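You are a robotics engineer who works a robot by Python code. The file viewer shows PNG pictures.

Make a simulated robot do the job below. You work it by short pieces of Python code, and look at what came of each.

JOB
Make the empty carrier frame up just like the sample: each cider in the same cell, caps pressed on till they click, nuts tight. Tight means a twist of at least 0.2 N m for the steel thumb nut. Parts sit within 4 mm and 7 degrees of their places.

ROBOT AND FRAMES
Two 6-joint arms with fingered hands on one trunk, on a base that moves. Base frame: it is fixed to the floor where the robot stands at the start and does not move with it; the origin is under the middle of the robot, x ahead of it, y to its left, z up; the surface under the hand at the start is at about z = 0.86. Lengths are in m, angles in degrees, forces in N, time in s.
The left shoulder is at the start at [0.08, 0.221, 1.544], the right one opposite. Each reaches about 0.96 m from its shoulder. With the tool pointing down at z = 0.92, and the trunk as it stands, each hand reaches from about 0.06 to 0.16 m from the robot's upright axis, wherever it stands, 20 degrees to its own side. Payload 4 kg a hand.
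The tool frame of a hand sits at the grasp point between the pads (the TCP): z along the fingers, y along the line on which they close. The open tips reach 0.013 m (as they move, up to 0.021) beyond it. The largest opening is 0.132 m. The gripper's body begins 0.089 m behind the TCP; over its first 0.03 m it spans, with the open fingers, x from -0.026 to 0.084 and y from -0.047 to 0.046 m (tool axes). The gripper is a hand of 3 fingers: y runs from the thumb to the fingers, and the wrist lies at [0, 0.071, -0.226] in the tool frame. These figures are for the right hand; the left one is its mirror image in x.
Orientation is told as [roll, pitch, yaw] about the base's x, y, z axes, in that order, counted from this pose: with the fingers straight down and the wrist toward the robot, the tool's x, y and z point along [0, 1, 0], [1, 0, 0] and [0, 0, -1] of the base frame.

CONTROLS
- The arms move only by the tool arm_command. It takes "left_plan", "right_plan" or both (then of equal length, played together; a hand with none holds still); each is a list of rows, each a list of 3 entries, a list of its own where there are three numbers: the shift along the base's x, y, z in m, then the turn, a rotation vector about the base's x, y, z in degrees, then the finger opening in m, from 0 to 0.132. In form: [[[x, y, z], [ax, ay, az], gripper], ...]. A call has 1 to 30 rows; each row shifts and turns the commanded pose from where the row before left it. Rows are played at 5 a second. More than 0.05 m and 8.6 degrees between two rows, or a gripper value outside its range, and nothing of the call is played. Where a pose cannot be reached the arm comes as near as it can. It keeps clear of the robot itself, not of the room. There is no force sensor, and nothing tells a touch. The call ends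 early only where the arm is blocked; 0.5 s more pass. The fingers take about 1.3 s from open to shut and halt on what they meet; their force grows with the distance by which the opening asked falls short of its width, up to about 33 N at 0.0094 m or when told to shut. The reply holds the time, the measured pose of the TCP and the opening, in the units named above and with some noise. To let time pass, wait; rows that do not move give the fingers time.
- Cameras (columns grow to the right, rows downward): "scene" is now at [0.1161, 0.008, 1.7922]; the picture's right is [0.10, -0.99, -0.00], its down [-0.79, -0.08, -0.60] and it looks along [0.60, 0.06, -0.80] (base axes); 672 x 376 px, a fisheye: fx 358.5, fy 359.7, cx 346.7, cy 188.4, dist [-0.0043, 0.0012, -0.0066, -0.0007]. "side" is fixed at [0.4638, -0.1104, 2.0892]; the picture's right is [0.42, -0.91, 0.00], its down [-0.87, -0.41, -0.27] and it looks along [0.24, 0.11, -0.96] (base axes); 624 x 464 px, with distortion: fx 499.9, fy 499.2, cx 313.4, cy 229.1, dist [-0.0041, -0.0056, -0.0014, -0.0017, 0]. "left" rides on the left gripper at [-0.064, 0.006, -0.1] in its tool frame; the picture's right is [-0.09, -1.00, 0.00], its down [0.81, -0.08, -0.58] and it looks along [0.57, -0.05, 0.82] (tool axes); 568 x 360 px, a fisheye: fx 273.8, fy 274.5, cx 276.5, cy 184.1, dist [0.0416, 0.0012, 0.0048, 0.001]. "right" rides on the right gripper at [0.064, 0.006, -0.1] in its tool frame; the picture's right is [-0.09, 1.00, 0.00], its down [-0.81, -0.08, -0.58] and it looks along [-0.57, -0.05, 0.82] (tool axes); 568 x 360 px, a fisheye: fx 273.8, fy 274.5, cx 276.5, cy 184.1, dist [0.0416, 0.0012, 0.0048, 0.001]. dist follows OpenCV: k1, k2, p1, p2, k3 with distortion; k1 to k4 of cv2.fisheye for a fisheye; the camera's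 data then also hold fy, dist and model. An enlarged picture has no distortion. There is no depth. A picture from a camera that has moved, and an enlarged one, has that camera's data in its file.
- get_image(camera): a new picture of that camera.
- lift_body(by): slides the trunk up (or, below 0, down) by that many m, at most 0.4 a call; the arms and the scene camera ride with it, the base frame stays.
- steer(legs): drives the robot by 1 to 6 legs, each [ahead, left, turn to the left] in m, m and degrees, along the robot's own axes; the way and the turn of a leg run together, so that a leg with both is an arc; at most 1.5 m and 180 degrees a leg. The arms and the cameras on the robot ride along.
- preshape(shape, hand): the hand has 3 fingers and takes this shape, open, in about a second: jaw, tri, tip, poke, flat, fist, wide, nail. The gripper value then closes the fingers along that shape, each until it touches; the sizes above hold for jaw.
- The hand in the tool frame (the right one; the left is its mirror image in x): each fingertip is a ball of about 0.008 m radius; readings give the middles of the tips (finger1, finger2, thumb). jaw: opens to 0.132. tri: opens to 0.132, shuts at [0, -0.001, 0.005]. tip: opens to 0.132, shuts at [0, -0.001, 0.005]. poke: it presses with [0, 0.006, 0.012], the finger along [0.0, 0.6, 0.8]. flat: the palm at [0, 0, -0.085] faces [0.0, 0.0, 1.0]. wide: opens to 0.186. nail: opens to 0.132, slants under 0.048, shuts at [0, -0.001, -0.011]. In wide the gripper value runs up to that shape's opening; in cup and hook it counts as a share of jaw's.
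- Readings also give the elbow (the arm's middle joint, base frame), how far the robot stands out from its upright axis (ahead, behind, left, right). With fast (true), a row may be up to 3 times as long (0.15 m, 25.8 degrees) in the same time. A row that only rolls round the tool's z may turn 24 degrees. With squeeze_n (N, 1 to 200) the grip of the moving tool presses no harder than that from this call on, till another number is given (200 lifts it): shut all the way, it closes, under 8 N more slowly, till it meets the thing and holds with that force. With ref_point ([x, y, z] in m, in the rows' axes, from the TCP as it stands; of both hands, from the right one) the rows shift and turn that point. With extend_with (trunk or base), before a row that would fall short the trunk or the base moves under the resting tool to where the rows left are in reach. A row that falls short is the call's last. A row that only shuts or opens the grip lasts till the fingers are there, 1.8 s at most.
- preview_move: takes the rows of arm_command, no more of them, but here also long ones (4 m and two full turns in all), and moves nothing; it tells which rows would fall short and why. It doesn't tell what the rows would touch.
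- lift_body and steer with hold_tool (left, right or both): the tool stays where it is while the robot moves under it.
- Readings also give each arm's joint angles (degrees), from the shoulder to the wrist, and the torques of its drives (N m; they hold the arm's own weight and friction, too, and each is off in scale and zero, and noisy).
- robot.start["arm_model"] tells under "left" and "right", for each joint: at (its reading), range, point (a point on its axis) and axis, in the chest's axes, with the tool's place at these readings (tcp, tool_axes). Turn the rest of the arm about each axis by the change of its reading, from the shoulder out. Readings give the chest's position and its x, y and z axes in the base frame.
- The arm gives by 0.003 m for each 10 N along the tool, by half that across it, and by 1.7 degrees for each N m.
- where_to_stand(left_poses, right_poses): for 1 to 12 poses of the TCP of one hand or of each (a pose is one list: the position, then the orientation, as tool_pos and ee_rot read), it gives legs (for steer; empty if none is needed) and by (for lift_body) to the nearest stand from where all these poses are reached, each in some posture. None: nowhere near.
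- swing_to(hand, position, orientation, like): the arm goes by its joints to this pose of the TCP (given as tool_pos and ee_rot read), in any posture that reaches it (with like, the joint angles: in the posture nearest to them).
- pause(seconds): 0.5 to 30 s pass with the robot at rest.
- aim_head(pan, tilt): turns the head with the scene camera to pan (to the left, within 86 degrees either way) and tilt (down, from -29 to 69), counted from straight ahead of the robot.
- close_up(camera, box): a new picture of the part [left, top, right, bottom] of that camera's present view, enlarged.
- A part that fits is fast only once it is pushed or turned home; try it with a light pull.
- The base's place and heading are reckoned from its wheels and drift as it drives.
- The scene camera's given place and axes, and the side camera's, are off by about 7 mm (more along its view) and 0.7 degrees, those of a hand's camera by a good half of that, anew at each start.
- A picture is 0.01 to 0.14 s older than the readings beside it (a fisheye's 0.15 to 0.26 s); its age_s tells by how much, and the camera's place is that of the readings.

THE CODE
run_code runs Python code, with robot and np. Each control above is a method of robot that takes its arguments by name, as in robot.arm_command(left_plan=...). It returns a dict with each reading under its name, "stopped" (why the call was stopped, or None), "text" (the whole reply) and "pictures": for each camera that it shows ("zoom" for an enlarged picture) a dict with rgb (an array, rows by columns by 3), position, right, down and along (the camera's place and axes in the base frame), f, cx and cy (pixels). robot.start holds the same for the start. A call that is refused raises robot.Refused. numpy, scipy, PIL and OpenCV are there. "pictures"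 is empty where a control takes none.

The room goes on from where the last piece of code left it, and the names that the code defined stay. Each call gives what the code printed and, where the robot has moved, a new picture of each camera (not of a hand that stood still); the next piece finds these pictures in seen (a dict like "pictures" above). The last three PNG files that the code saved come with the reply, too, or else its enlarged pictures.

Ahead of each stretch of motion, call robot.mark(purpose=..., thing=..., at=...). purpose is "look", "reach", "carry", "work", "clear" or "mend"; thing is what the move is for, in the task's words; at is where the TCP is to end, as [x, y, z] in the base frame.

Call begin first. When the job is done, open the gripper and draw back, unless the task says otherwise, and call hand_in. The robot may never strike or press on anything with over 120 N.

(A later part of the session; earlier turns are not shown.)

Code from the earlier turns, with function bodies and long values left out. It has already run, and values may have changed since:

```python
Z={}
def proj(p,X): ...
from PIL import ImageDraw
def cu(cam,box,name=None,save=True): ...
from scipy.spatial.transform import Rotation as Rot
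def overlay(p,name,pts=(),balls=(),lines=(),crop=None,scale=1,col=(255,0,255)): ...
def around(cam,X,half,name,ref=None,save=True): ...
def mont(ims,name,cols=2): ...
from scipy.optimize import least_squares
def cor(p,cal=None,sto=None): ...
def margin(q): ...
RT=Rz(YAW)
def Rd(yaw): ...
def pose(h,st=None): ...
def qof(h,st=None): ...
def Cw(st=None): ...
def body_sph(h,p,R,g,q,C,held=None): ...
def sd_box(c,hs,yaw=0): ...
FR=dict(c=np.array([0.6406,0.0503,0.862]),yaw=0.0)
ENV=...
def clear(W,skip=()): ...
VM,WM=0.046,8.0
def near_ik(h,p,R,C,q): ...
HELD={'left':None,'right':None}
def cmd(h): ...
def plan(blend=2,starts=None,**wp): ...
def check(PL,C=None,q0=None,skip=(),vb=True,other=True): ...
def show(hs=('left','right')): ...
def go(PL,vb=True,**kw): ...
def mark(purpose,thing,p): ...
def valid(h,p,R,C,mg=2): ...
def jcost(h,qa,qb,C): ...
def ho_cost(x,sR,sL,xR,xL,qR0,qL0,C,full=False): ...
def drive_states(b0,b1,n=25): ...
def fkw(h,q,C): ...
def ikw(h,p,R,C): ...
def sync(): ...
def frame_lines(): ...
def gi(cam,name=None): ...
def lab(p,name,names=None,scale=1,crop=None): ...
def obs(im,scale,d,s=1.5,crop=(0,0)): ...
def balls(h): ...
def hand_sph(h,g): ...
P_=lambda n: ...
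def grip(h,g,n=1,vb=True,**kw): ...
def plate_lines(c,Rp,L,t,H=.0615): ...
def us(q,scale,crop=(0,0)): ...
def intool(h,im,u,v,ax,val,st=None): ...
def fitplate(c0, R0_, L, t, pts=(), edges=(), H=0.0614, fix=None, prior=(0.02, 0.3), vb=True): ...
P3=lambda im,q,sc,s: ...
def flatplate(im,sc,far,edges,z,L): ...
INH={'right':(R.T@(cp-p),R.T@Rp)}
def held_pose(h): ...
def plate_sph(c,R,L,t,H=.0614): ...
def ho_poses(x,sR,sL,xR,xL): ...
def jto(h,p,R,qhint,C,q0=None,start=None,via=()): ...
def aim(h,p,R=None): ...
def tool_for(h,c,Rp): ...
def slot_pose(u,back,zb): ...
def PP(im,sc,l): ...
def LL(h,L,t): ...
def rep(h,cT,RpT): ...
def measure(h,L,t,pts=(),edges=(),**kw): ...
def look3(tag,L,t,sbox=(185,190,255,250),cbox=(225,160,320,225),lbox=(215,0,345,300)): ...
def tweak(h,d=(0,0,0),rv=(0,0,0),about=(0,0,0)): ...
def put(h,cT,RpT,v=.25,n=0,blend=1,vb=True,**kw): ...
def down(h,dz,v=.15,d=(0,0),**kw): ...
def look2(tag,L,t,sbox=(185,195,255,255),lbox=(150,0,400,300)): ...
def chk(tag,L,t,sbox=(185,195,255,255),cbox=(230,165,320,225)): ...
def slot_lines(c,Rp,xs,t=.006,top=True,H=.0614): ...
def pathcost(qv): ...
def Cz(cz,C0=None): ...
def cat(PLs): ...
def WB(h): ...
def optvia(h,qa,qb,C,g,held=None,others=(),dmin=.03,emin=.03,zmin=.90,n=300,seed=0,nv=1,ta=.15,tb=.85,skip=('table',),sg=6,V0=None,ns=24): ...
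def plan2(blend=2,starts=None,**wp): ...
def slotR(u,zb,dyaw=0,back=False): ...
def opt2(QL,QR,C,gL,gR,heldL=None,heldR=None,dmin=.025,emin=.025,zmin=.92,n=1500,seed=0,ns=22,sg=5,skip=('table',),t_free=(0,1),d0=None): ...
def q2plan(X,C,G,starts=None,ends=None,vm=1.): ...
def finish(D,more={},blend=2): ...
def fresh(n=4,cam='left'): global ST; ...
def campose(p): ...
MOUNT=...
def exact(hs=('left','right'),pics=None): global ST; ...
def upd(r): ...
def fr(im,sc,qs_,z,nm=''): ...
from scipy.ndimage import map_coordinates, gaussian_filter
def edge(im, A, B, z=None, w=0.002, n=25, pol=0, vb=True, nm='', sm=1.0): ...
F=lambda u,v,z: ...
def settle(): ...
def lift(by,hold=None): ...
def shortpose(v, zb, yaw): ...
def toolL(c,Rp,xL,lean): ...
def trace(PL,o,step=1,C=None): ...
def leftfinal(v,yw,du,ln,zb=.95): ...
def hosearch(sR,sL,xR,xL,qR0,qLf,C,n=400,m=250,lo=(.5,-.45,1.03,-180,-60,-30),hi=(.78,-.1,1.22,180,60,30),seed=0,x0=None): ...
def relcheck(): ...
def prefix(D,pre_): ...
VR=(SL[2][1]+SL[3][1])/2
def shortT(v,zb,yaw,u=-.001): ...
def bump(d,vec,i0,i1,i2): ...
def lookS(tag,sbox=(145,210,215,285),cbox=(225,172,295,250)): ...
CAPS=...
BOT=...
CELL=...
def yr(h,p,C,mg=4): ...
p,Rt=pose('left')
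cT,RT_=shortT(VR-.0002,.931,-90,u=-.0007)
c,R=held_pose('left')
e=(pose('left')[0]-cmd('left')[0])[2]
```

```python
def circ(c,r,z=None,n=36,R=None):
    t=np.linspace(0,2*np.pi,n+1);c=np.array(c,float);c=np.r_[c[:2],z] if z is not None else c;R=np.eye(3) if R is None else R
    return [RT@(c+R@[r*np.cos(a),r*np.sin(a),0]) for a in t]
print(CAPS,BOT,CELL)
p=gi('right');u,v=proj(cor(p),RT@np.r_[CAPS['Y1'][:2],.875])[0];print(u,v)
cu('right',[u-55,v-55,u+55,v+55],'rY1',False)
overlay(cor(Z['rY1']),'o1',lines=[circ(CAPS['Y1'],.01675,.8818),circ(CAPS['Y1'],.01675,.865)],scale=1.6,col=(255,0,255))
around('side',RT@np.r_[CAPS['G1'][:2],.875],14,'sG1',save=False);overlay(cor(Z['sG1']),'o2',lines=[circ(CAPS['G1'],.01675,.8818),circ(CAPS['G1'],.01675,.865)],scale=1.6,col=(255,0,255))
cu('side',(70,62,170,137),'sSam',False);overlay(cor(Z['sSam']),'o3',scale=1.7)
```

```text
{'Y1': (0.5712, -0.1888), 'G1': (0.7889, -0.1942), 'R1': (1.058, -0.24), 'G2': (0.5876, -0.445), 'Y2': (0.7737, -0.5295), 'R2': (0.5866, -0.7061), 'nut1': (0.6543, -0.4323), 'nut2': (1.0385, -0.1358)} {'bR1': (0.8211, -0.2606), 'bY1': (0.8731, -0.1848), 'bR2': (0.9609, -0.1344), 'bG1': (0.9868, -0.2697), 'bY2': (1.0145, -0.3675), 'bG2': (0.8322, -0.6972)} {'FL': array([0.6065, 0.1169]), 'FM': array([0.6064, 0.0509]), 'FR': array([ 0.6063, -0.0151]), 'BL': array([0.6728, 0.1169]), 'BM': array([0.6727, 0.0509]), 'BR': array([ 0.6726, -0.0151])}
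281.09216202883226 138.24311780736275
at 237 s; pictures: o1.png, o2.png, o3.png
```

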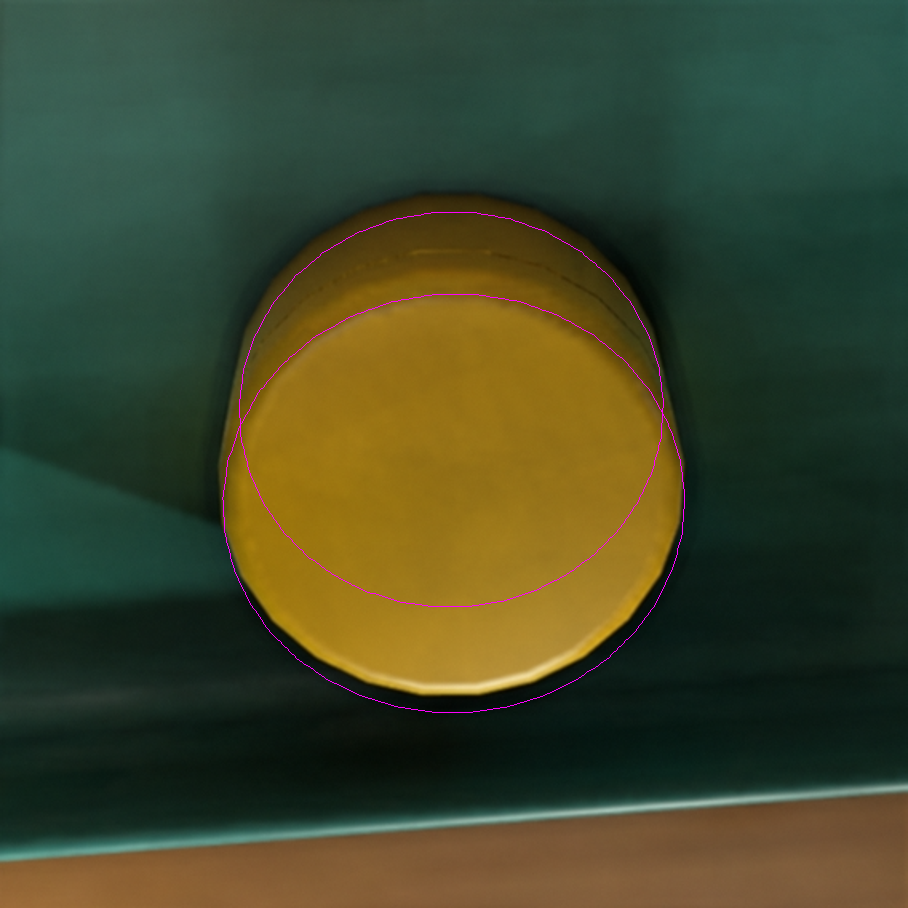

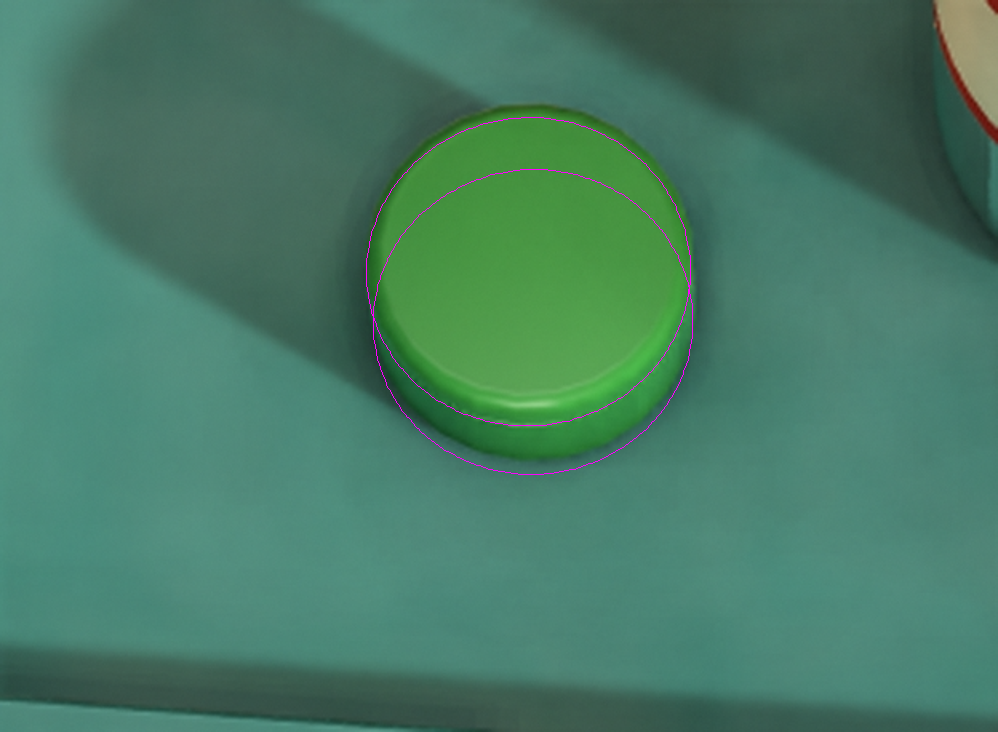

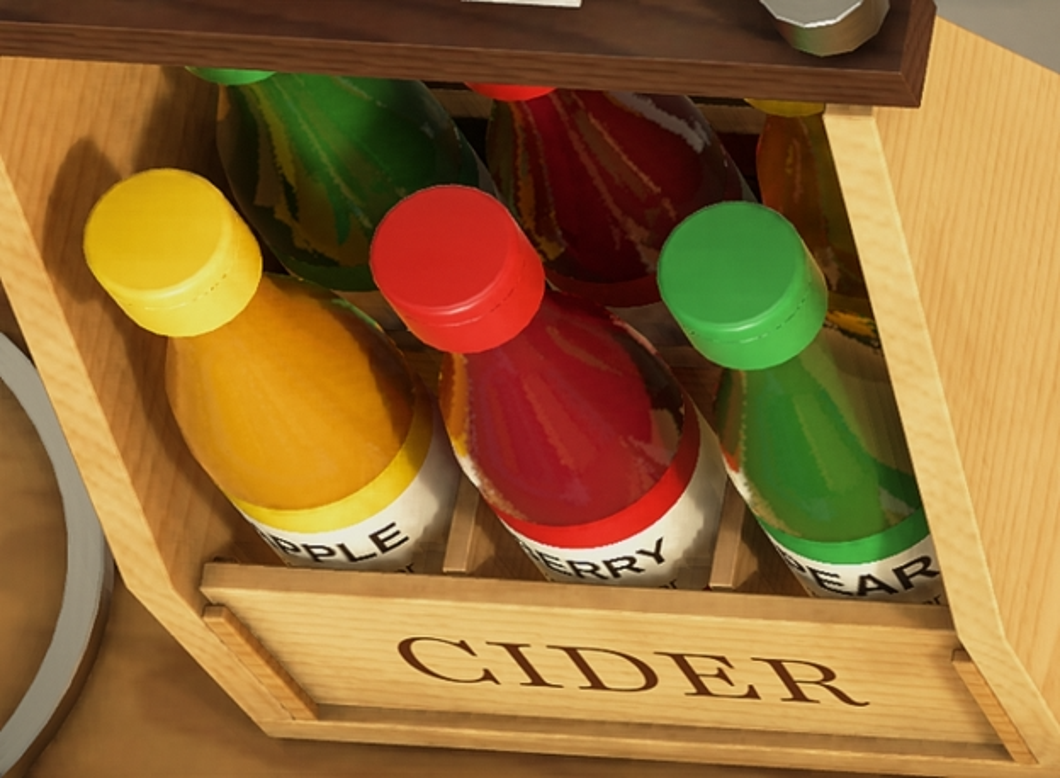

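```python
from scipy.spatial import ConvexHull
CAPR=[(.01675,-.0168),(.01675,-.0015),(.0156,0)]   # (radius, height from the top)
def rings3(c,R,prof,n=72):
    t=np.arange(n)*2*np.pi/n
    return np.vstack([np.c_[r*np.cos(t),r*np.sin(t),np.full(n,z)] for r,z in prof])@R.T+c
def hull(p,c,R,prof,m=60):
    L=rings3(np.zeros(3),np.eye(3),prof);q=proj(p,(L@R.T+c)@RT.T);v=ConvexHull(q).vertices;v=np.r_[v,v[0]]
    s=np.r_[0,np.cumsum(np.linalg.norm(np.diff(q[v],axis=0),axis=1))];t=(np.arange(m)+.5)/m*s[-1]
    ip=lambda A,t:np.stack([np.interp(t%s[-1],s,A[:,k]) for k in range(A.shape[1])],1)
    d=ip(q[v],t+s[-1]/80)-ip(q[v],t-s[-1]/80);d/=np.linalg.norm(d,axis=1)[:,None]
    return ip(L[v],t),ip(q[v],t),np.c_[d[:,1],-d[:,0]]
def silfit(ims,c,R,prof,free=(0,1),w=(.003,.001,.0006),keep=None,vb=True,draw=None,prior=None):
    c=np.array(c,float);R=np.array(R,float);Ps=[cor(Z[i]) for i in ims];Gs=[gaussian_filter(p['rgb'].astype(float),(1.5,1.5,0)) for p in Ps];free=list(free)
    for ww in w:
        obs=[]
        for im,p,G in zip(ims,Ps,Gs):
            L,q,nn=hull(p,c,R,prof);k=p['f']/np.linalg.norm(RT@c-p['position']);s=np.linspace(-ww,ww,61)*k
            Q=q[:,None]+nn[:,None]*s[None,:,None];pr=np.stack([map_coordinates(G[...,j],[Q[...,1],Q[...,0]],order=1,mode='nearest') for j in range(3)],-1)
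            g=np.linalg.norm(np.gradient(np.sqrt(pr),axis=1),axis=2);i=g[:,1:-1].argmax(1)+1;T=Q[np.arange(len(i)),i]
            ok=(T[:,0]>3)&(T[:,1]>3)&(T[:,0]<G.shape[1]-4)&(T[:,1]<G.shape[0]-4)&(i>1)&(i<59)
            if keep: ok&=keep(im,L,nn,q)
            obs.append((p,L[ok],T[ok],nn[ok],k))
        def f(x):
            y=np.zeros(7);y[free]=x;Rr=R@Rot.from_rotvec(y[3:6]).as_matrix()
            r=[((proj(p,((L*[1+y[6],1+y[6],1])@Rr.T+c+y[:3])@RT.T)-T)*nn).sum(1)/k*1000 for p,L,T,nn,k in obs]
            return np.r_[np.concatenate(r),x*(np.array([10,10,10,1,1,1,1.])[free] if prior is None else np.array(prior))]
        so=least_squares(f,np.zeros(len(free)),loss='cauchy',f_scale=.15);y=np.zeros(7);y[free]=so.x;c=c+y[:3];R=R@Rot.from_rotvec(y[3:6]).as_matrix();prof=[(r*(1+y[6]),z) for r,z in prof]
    if vb: print(ims,'c',c.round(4),'axis',R[:,2].round(3),'r %.4f'%prof[0][0],'med res mm %.2f'%np.median(np.abs(so.fun[:-len(free)])),'inl',(np.abs(so.fun[:-len(free)])<.3).sum(),'/',len(so.fun)-len(free))
    if draw is not None:
        for im,(p,L,T,nn,k) in zip(ims,obs):
            I=overlay(p,None,lines=[circ(c+R[:,2]*z,r,R=R) for r,z in(prof[0],prof[-1])],scale=1,col=(255,0,255));d=ImageDraw.Draw(I)
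            for a,b in T: d.ellipse([a-1.5,b-1.5,a+1.5,b+1.5],fill=(255,255,255))
            draw.append(I)
    return c,R
dr=[];I3=np.eye(3)
cY,_=silfit(['rY1'],np.r_[CAPS['Y1'],.8818],I3,CAPR,draw=dr)
silfit(['rY1'],cY,I3,CAPR,free=(0,1,6))
CAP2={}
for n in('G1','G2','Y2','R2','R1'):
    ims=[]
    for cam,hf in(('side',14),('scene',14)):
        around(cam,RT@np.r_[CAPS[n],.875],hf,cam[:2]+n,save=False);ims.append(cam[:2]+n)
    CAP2[n]=silfit(ims[:1],np.r_[CAPS[n],.8818],I3,CAPR,draw=dr)[0]
    silfit(ims[1:],np.r_[CAPS[n],.8818],I3,CAPR,draw=dr)
mont([i.resize((i.width*2//3,i.height*2//3)) for i in dr],'o1',cols=4)
C=Cw();print(C[1],C[0].round(2),fkw('left',qof('left'),C)[2][1][1],fkw('right',qof('right'),C)[2][1][1])
```

```text
['rY1'] c [ 0.5718 -0.1887  0.8818] axis [0. 0. 1.] r 0.0168 med res mm 0.20 inl 29 / 49
['rY1'] c [ 0.5722 -0.1887  0.8818] axis [0. 0. 1.] r 0.0171 med res mm 0.05 inl 60 / 60
['siG1'] c [ 0.7906 -0.1941  0.8818] axis [0. 0. 1.] r 0.0168 med res mm 0.09 inl 49 / 59
['scG1'] c [ 0.7917 -0.1935  0.8818] axis [0. 0. 1.] r 0.0168 med res mm 0.19 inl 41 / 60
['siG2'] c [ 0.5877 -0.4457  0.8818] axis [0. 0. 1.] r 0.0168 med res mm 0.19 inl 35 / 56
['scG2'] c [ 0.5891 -0.4456  0.8818] axis [0. 0. 1.] r 0.0168 med res mm 0.23 inl 35 / 53
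['siY2'] c [ 0.774  -0.5305  0.8818] axis [0. 0. 1.] r 0.0168 med res mm 0.19 inl 47 / 60
['scY2'] c [ 0.776  -0.5306  0.8818] axis [0. 0. 1.] r 0.0168 med res mm 0.21 inl 38 / 58
['siR2'] c [ 0.5868 -0.7066  0.8818] axis [0. 0. 1.] r 0.0168 med res mm 0.17 inl 37 / 57
['scR2'] c [ 0.5859 -0.7052  0.8818] axis [0. 0. 1.] r 0.0168 med res mm 0.27 inl 24 / 42
['siR1'] c [ 1.0582 -0.2401  0.8818] axis [0. 0. 1.] r 0.0168 med res mm 0.14 inl 33 / 52
['scR1'] c [ 1.0596 -0.2388  0.8818] axis [0. 0. 1.] r 0.0168 med res mm 0.27 inl 27 / 51
[ 0.1699 -0.2892  1.5419] [[ 0.86 -0.51  0.  ]
 [ 0.51  0.86  0.  ]
 [-0.    0.    1.  ]] [ 0.1249 -0.0601  1.5387] [ 0.3505 -0.4394  1.54  ]
at 237 s; pictures: o1.png
```

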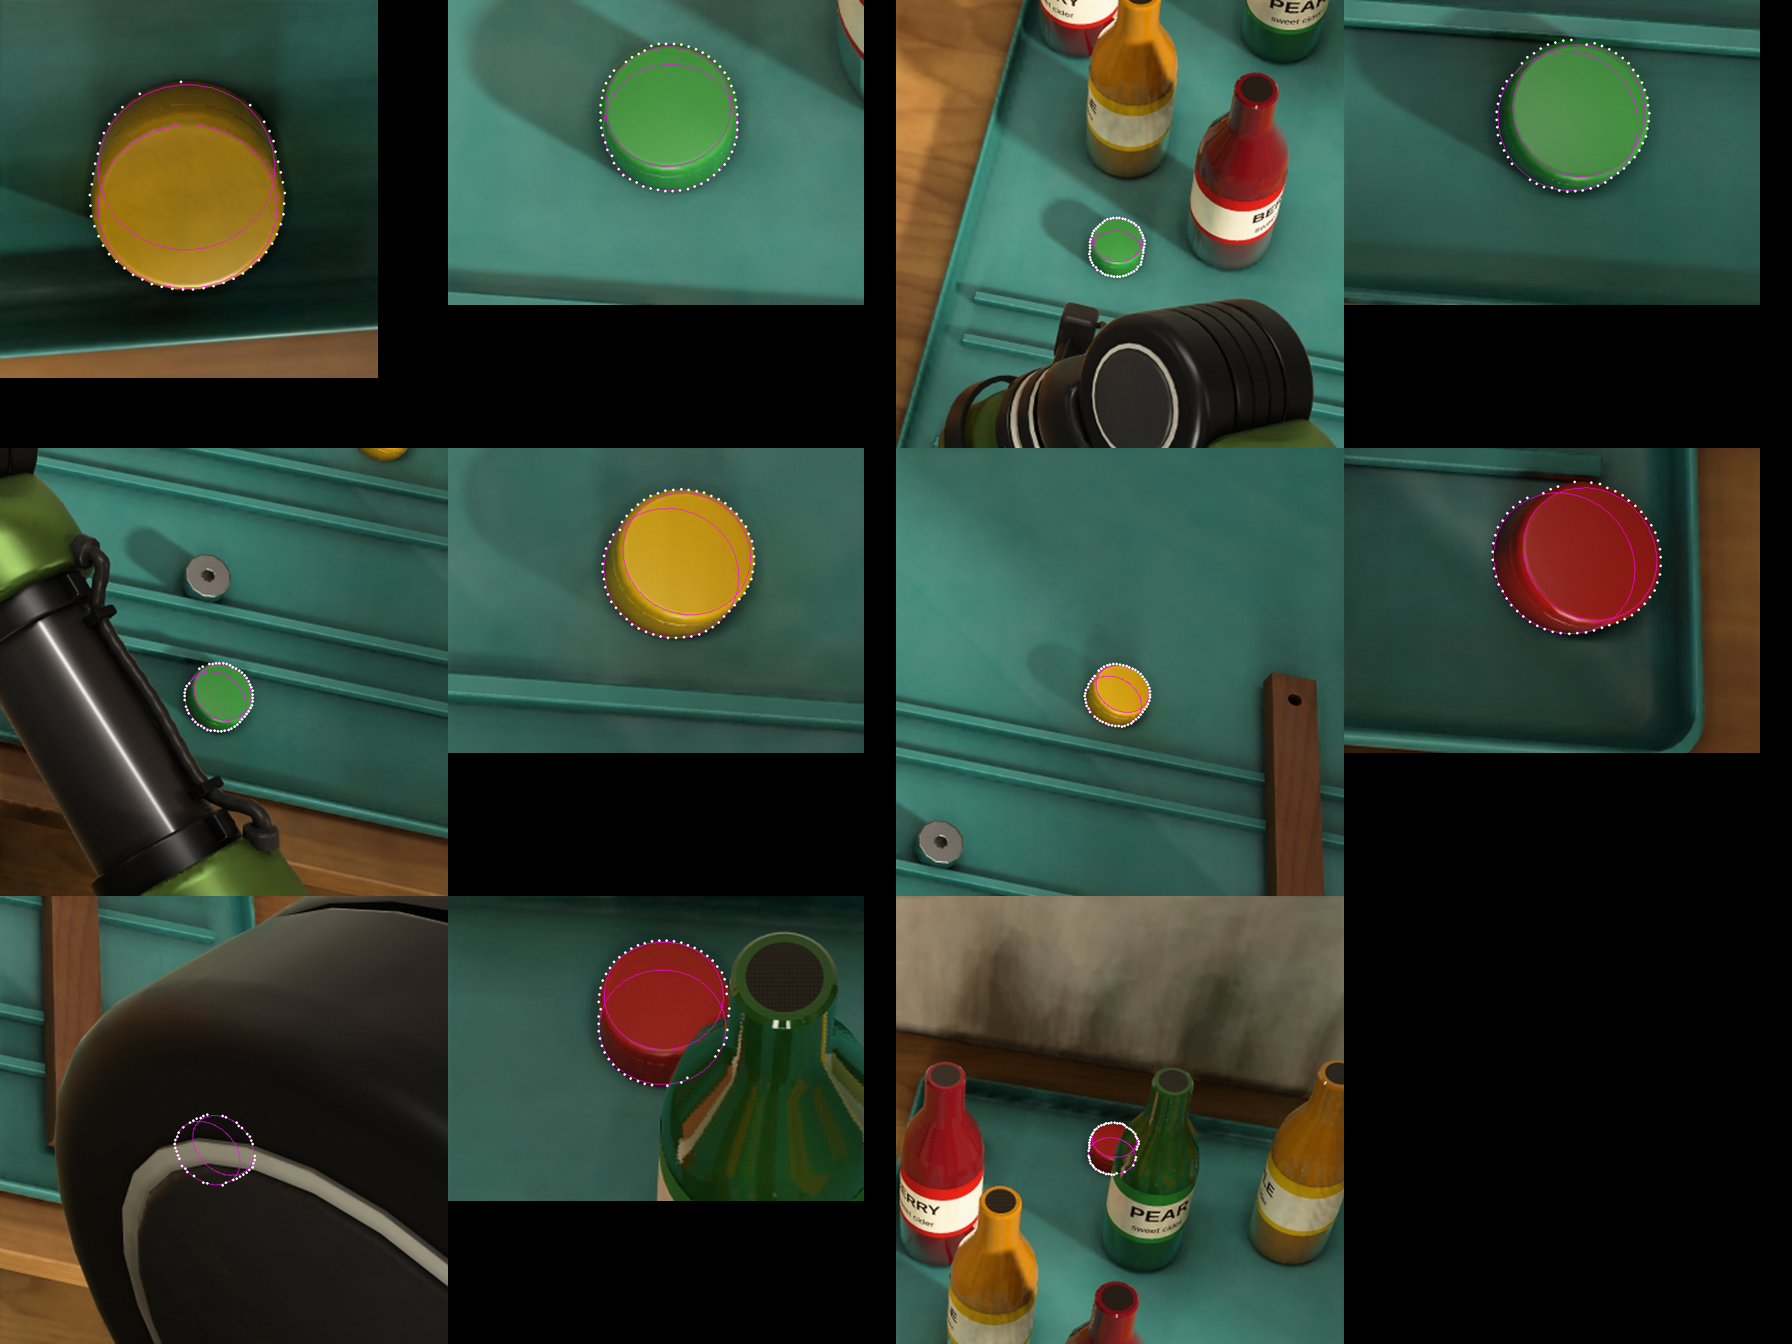

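```python
CAPR=[(.017,-.0168),(.017,-.0015),(.0158,0)]
CAPS['Y1']=(.5722,-.1887);CAPS['G1']=(.7906,-.194);CAPS['G2']=(.588,-.4457);CAPS['Y2']=(.7745,-.5305);CAPS['R2']=(.5868,-.7066)
ENV['divSR']=sd_box(F(-.001,VR,.9055),(.062,.003,.031))
C=Cw();C2=Cz(1.30);pl,Rl,_=cmd('left');pUp=pl+[0,0,.05];qUp=near_ik('left',pUp,Rl,C,qof('left'))
oc,Ac=MOUNT['left']
tg=[F(0,-.102,1.1),F(0,.102,1.1),F(-.033,-.066,.94),F(-.033,.066,.94)]
def parkcost(q,vb=False):
    p,R,_=fkw('left',q,C);W=body_sph('left',p,R,.09,q,C);o=p+R@oc;A=R@Ac;pen=0;ang=[]
    for t in tg:
        d=A.T@(t-o);ax=np.degrees(np.arctan2(d[0],d[2]));ay=np.degrees(np.arctan2(d[1],d[2]));ang.append((round(ax),round(ay)));pen+=max(0,abs(ax)-30)+max(0,-30-ay)+max(0,ay-8)
    umax=(W[:,0]+W[:,3]).max();dist=np.linalg.norm(o-F(0,0,1.05));el=np.degrees(np.arcsin((o[2]-1.1)/np.linalg.norm(o-F(0,0,1.1))))
    s=valid('left',p,R,C2);mg2=max([margin(x) for x in s if np.abs(x-q).max()<70] or [-9])
    L=np.hypot(np.linalg.norm(p-pUp)/VM,np.degrees(Rot.from_matrix(R@Rl.T).magnitude())/WM)
    az=np.degrees(np.arctan2(o[1]-FR['c'][1],FR['c'][0]-o[0]))
    c=L+pen+max(0,umax-.45)*500+max(0,12-margin(q))+max(0,el-14)*.5+max(0,8-mg2)+max(0,az-28)*.3+max(0,18-az)*.3+dist*10
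    if vb: print(q.round(0),p.round(3),R[:,2].round(2),'cam',o.round(3),ang,'umax %.3f el %.0f az %.0f L %.1f mg %.0f mg2 %.0f'%(umax,el,az,L,margin(q),mg2))
    return c
rg=np.random.default_rng(0);res=[]
for sd in range(3):
    qb=qUp.copy();cb=parkcost(qb)
    for k in range(1500):
        q=qb+rg.normal(size=6)*12*(1.03-k/1500)*(rg.random(6)<.6);c=parkcost(q)
        if c<cb: qb,cb=q,c
    print(round(cb,1),end=' ');parkcost(qb,True);res.append((cb,qb))
```

```text
29.6 [  5. -37. 128. -38. -18. -86.] [0.433 0.122 1.08 ] [ 0.83  0.13 -0.54] cam [0.315 0.12  1.082] [(-27, 8), (6, 1), (-30, -22), (-7, -27)] umax 0.450 el -3 az 12 L 7.4 mg 19 mg2 -9
30.1 [ -2. -39. 132. -50. -24. -80.] [0.434 0.111 1.102] [ 0.81  0.16 -0.57] cam [0.316 0.11  1.11 ] [(-25, 8), (7, -3), (-29, -22), (-7, -28)] umax 0.450 el 2 az 10 L 7.5 mg 15 mg2 -9
27.3 [  24.  -16.  132.   17.  -72. -134.] [0.429 0.152 1.105] [ 0.64 -0.29 -0.71] cam [0.316 0.174 1.134] [(-25, -1), (5, 8), (-14, -24), (6, -20)] umax 0.450 el 6 az 21 L 6.7 mg 15 mg2 -9
at 237 s; pictures: none, as the robot has not moved
```

```python
qP=res[2][1];pP,RP,_=fkw('left',qP,C)
HELD['left']=None
path=jto('left',pP,RP,qP,C,q0=qUp,start=(pUp,Rl))
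PL=plan(blend=2,starts={'left':(pl,Rl,.018)},left=[dict(p=pUp,R=Rl,g=.018,v=.6),dict(path=path,g=.07)])
o=check(PL,skip=('table','divSR'))
for i,(p,R,g) in enumerate(PL['left']):
    W=body_sph('left',p,R,g,o['left']['qs'][2*i],C);print(i,p.round(3),round(g,3),clear(W,('table',)))
```

```text
left rows 10 margin (15.3, 10.0, 'j2') clear (0.0012, 'slatF', 12, 0.0) maxstep 9 q [  24.  -16.  132.   17.  -72. -134.]
arm-arm [ 0.0847 11.     19.      0.    ]
0 [0.605 0.017 0.921] 0.018 (0.0011677916924148386, 'slatF', 12)
1 [0.605 0.017 0.927] 0.018 (0.0029421350249359685, 'slatF', 13)
2 [0.605 0.018 0.946] 0.018 (0.0060355054374430835, 'divSR', 23)
3 [0.597 0.028 0.966] 0.021 (0.016295287168363776, 'divSR', 15)
4 [0.575 0.052 0.98 ] 0.027 (0.028658093486124907, 'slatF', 23)
5 [0.546 0.081 0.996] 0.036 (0.04041251469811892, 'wallL', 20)
6 [0.516 0.105 1.017] 0.044 (0.05981526878804667, 'wallL', 23)
7 [0.486 0.125 1.043] 0.053 (0.09388441732699529, 'wallL', 23)
8 [0.457 0.14  1.073] 0.062 (0.1313132663113034, 'wallL', 23)
9 [0.436 0.149 1.096] 0.068 (0.15951679607345134, 'wallL', 23)
10 [0.429 0.152 1.105] 0.07 (0.16983738233191062, 'wallL', 23)
at 237 s; pictures: none, as the robot has not moved
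```

```python
mark('clear','short divider',pP)
grip('left',.018,vb=False)
go(PL)
def capgrasp(n,yaw,z=.881):
    R=Rd(yaw);return np.r_[CAPS[n],z]-R[:,1]*.001,R
pg,Rg=capgrasp('Y1',270)
mark('reach','yellow cap',pg)
go(plan(blend=1,right=[dict(p=pg+[-.0005,0,.001],R=Rg,v=.45)]))
print(pose('right')[0]-pg)
grip('right',0,squeeze_n=25)
settle();show(['right'])
```

```text
left p [0.428  0.1529 1.1052] yaw -100.8 z [ 0.643 -0.296 -0.707] err mm [-1.2  1.2  0.6] deg [-0.1 -0.1 -0.1] g 0.0696 q [  24.5  -16.6  131.7   17.2  -71.9 -134.1]
right p [ 0.5709 -0.187   0.8809] yaw -90.0 z [ 0.003 -0.003 -1.   ] err mm [-0.8  0.7 -1.1] deg [-0.2 -0.2  0. ] g 0.0564 q [ -8.8 -13.9  99.8  33.8 -62.5 119.8]
[-0.0013  0.0007 -0.0001]
right p [ 0.5707 -0.187   0.881 ] yaw -90.0 z [ 0.003 -0.003 -1.   ] err mm [-1.   0.7 -1. ] deg [-0.2 -0.2  0. ] g 0.0271 q [ -8.8 -13.9  99.9  33.8 -62.5 119.8]
  tips [[0.0122, 0.0211, 0.0055], [-0.0119, 0.0192, 0.0047], [0.0005, -0.0204, 0.0033]]
right p [ 0.5707 -0.187   0.881 ] yaw -90.0 z [ 0.003 -0.003 -1.   ] err mm [-1.   0.7 -1. ] deg [-0.2 -0.2  0. ] g 0.0271 q [ -8.8 -13.9  99.9  33.8 -62.5 119.8]
at 245 s; pictures: scene, right, left, side
```

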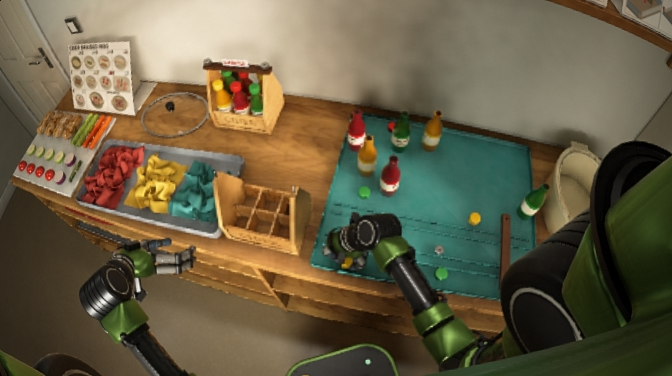

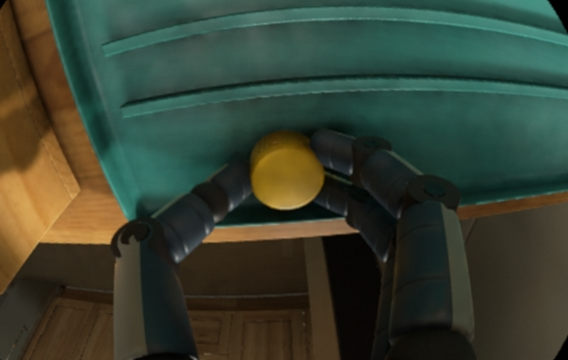

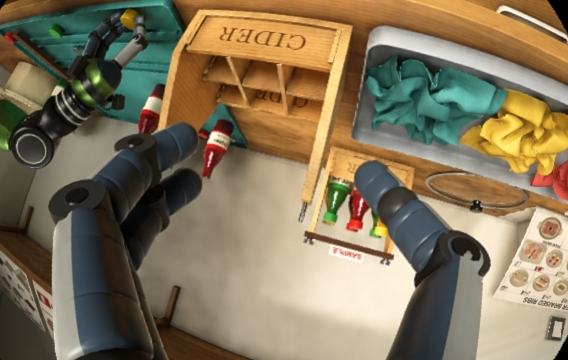

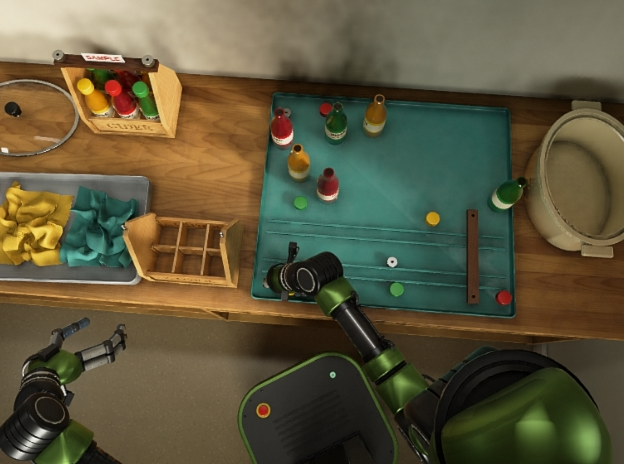

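```python
dr=[]
cu('right',[225,110,345,230],'rH',False)
nofing=lambda im,L,nn,q:np.abs(nn[:,0])<.93
p,Rt=pose('right')
c1,R1_=silfit(['rH'],np.r_[CAPS['Y1'],.8818],I3,CAPR,draw=dr,keep=nofing);print('in tool',Rt.T@(c1-p))
c2,R2_=silfit(['rH'],c1,I3,CAPR,free=(0,1,2,3,4),w=(.001,.0006),draw=dr,keep=nofing,prior=[10,10,100,1,1]);print('in tool',Rt.T@(c2-p))
mont(dr,'o1');dr=[]
MOUTH=[(.0088,0)];BOT2={}
for n in BOT:
    ims=[]
    for cam,hf in(('side',10),('scene',10)):
        around(cam,RT@np.r_[BOT[n],1.0252],hf,cam[:2]+n,save=False);ims.append(cam[:2]+n)
    a=silfit(ims[:1],np.r_[BOT[n],1.0252],I3,MOUTH,free=(0,1),w=(.0025,.001),draw=dr)[0]
    b=silfit(ims[1:],np.r_[BOT[n],1.0252],I3,MOUTH,free=(0,1),w=(.0025,.001),draw=dr)[0];BOT2[n]=(a,b)
mont([i.resize((i.width*2//3,i.height*2//3)) for i in dr],'o2',cols=4)
cu('side',(115,205,250,305),'sFr',False);overlay(cor(Z['sFr']),'o3',lines=[circ(CELL[k],.02725,.9364) for k in CELL],scale=1.7,col=(0,255,255))
```

```text
['rH'] c [ 0.5682 -0.189   0.8818] axis [0. 0. 1.] r 0.0170 med res mm 0.08 inl 32 / 37
in tool [-0.0026  0.0021 -0.0008]
['rH'] c [ 0.5682 -0.1895  0.8817] axis [ 0.006 -0.046  0.999] r 0.0170 med res mm 0.05 inl 29 / 36
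in tool [-0.0025  0.0025 -0.0008]
['sibR1'] c [ 0.8197 -0.2608  1.0252] axis [0. 0. 1.] r 0.0088 med res mm 0.08 inl 60 / 60
['scbR1'] c [ 0.821  -0.2599  1.0252] axis [0. 0. 1.] r 0.0088 med res mm 0.14 inl 40 / 57
['sibY1'] c [ 0.8729 -0.1848  1.0252] axis [0. 0. 1.] r 0.0088 med res mm 0.04 inl 60 / 60
['scbY1'] c [ 0.874  -0.1838  1.0252] axis [0. 0. 1.] r 0.0088 med res mm 0.22 inl 41 / 60
['sibR2'] c [ 0.9611 -0.1344  1.0252] axis [0. 0. 1.] r 0.0088 med res mm 0.06 inl 60 / 60
['scbR2'] c [ 0.9618 -0.1334  1.0252] axis [0. 0. 1.] r 0.0088 med res mm 0.15 inl 47 / 60
['sibG1'] c [ 0.9865 -0.2701  1.0252] axis [0. 0. 1.] r 0.0088 med res mm 0.11 inl 60 / 60
['scbG1'] c [ 0.9876 -0.269   1.0252] axis [0. 0. 1.] r 0.0088 med res mm 0.11 inl 53 / 60
['sibY2'] c [ 1.0146 -0.368   1.0252] axis [0. 0. 1.] r 0.0088 med res mm 0.05 inl 60 / 60
['scbY2'] c [ 1.0158 -0.367   1.0252] axis [0. 0. 1.] r 0.0088 med res mm 0.18 inl 49 / 60
['sibG2'] c [ 0.8313 -0.6979  1.0252] axis [0. 0. 1.] r 0.0088 med res mm 0.09 inl 60 / 60
['scbG2'] c [ 0.8335 -0.6976  1.0252] axis [0. 0. 1.] r 0.0088 med res mm 0.10 inl 45 / 54
at 245 s; pictures: o1.png, o2.png, o3.png
```

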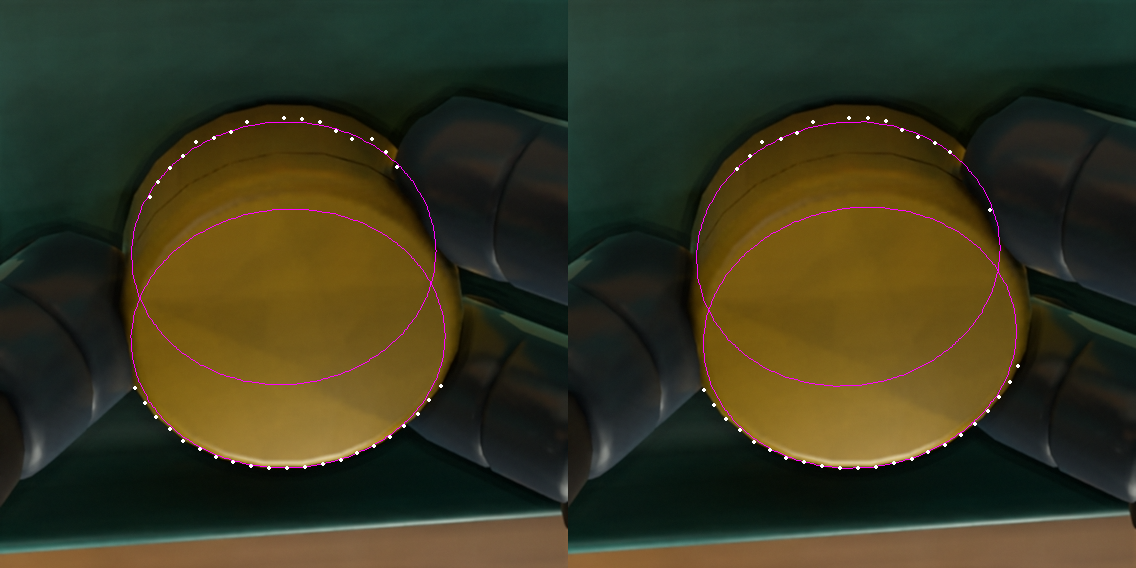

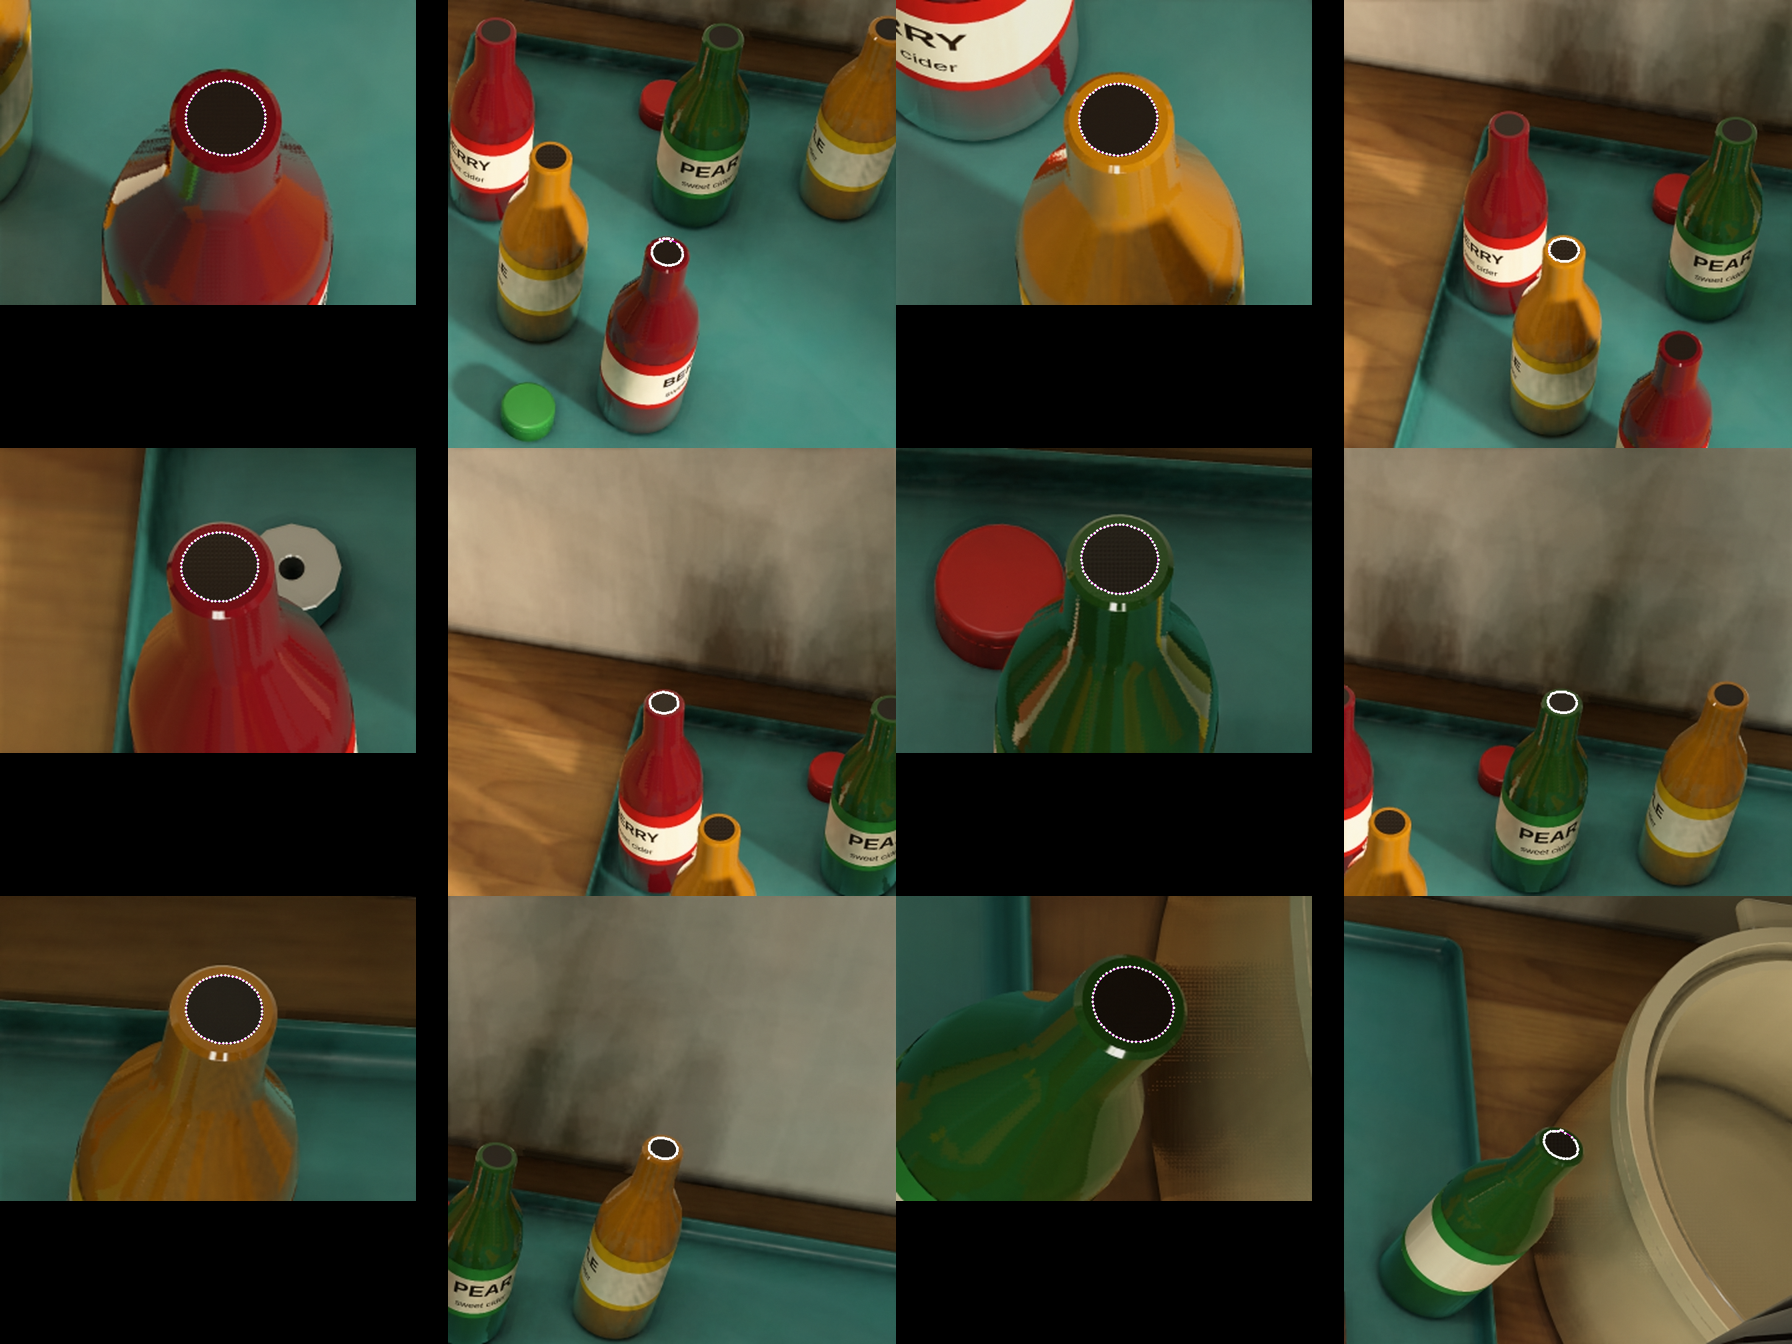

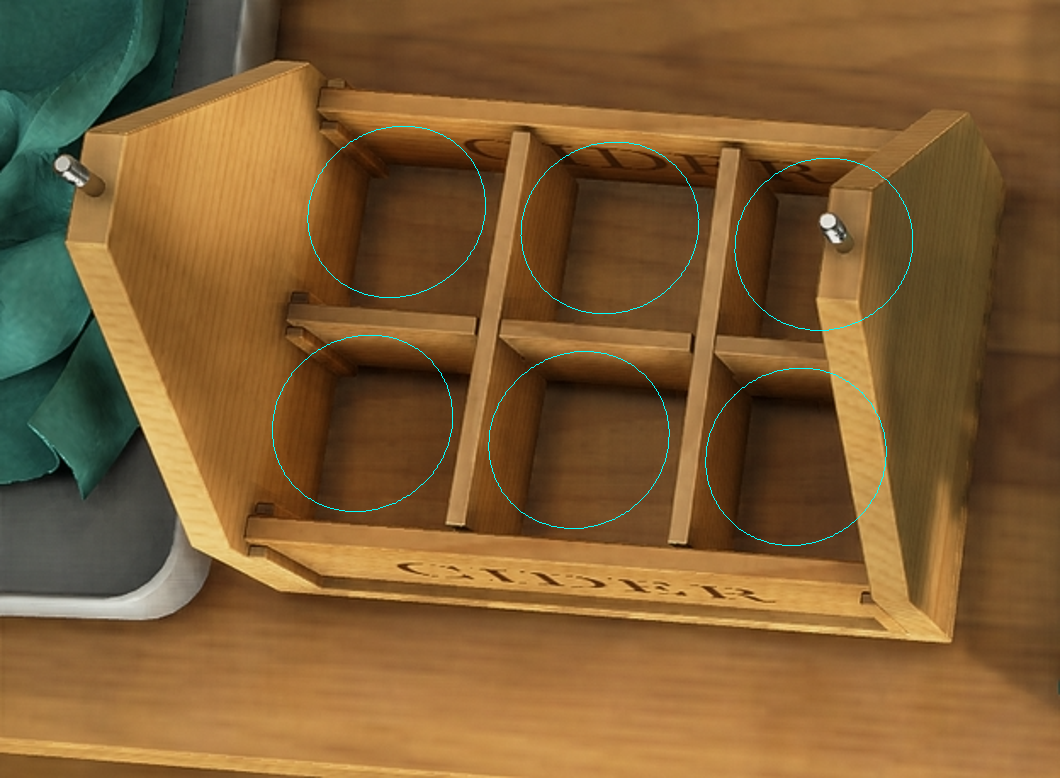

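```python
dr=[]
for z0 in(.8818,.888):
    c1,R1_=silfit(['rH'],np.r_[.5722,-.1887,z0],I3,CAPR,free=(0,1,2),w=(.003,.002,.001,.0006),draw=dr,keep=nofing,prior=[5,5,5]);print('in tool',Rt.T@(c1-p))
c2,R2_=silfit(['rH'],c1,I3,CAPR,free=(0,1,2,3,4),w=(.001,.0006),draw=dr,keep=nofing,prior=[10,10,10,1,1]);print('in tool',Rt.T@(c2-p))
mont(dr,'o1',3)
around('left',RT@np.r_[CAPS['Y1'],.875],25,'lY1',save=False);overlay(cor(Z['lY1']),'o2',lines=[circ(c1,.017,c1[2]),circ(c1,.017,c1[2]-.0168)],scale=1.6)
around('scene',RT@np.r_[CAPS['Y1'],.875],20,'cY1',save=False);overlay(cor(Z['cY1']),'o3',lines=[circ(c1,.017,c1[2]),circ(c1,.017,c1[2]-.0168)],scale=1.4)
```

```text
['rH'] c [ 0.572 -0.189  0.886] axis [0. 0. 1.] r 0.0170 med res mm 0.10 inl 37 / 40
in tool [ 0.0012  0.0021 -0.0051]
['rH'] c [ 0.572  -0.189   0.8861] axis [0. 0. 1.] r 0.0170 med res mm 0.09 inl 36 / 40
in tool [ 0.0012  0.0021 -0.0051]
['rH'] c [ 0.5733 -0.1898  0.8858] axis [ 0.119 -0.066  0.991] r 0.0170 med res mm 0.04 inl 42 / 44
in tool [ 0.0026  0.0029 -0.0048]
at 245 s; pictures: o1.png, o2.png, o3.png
```

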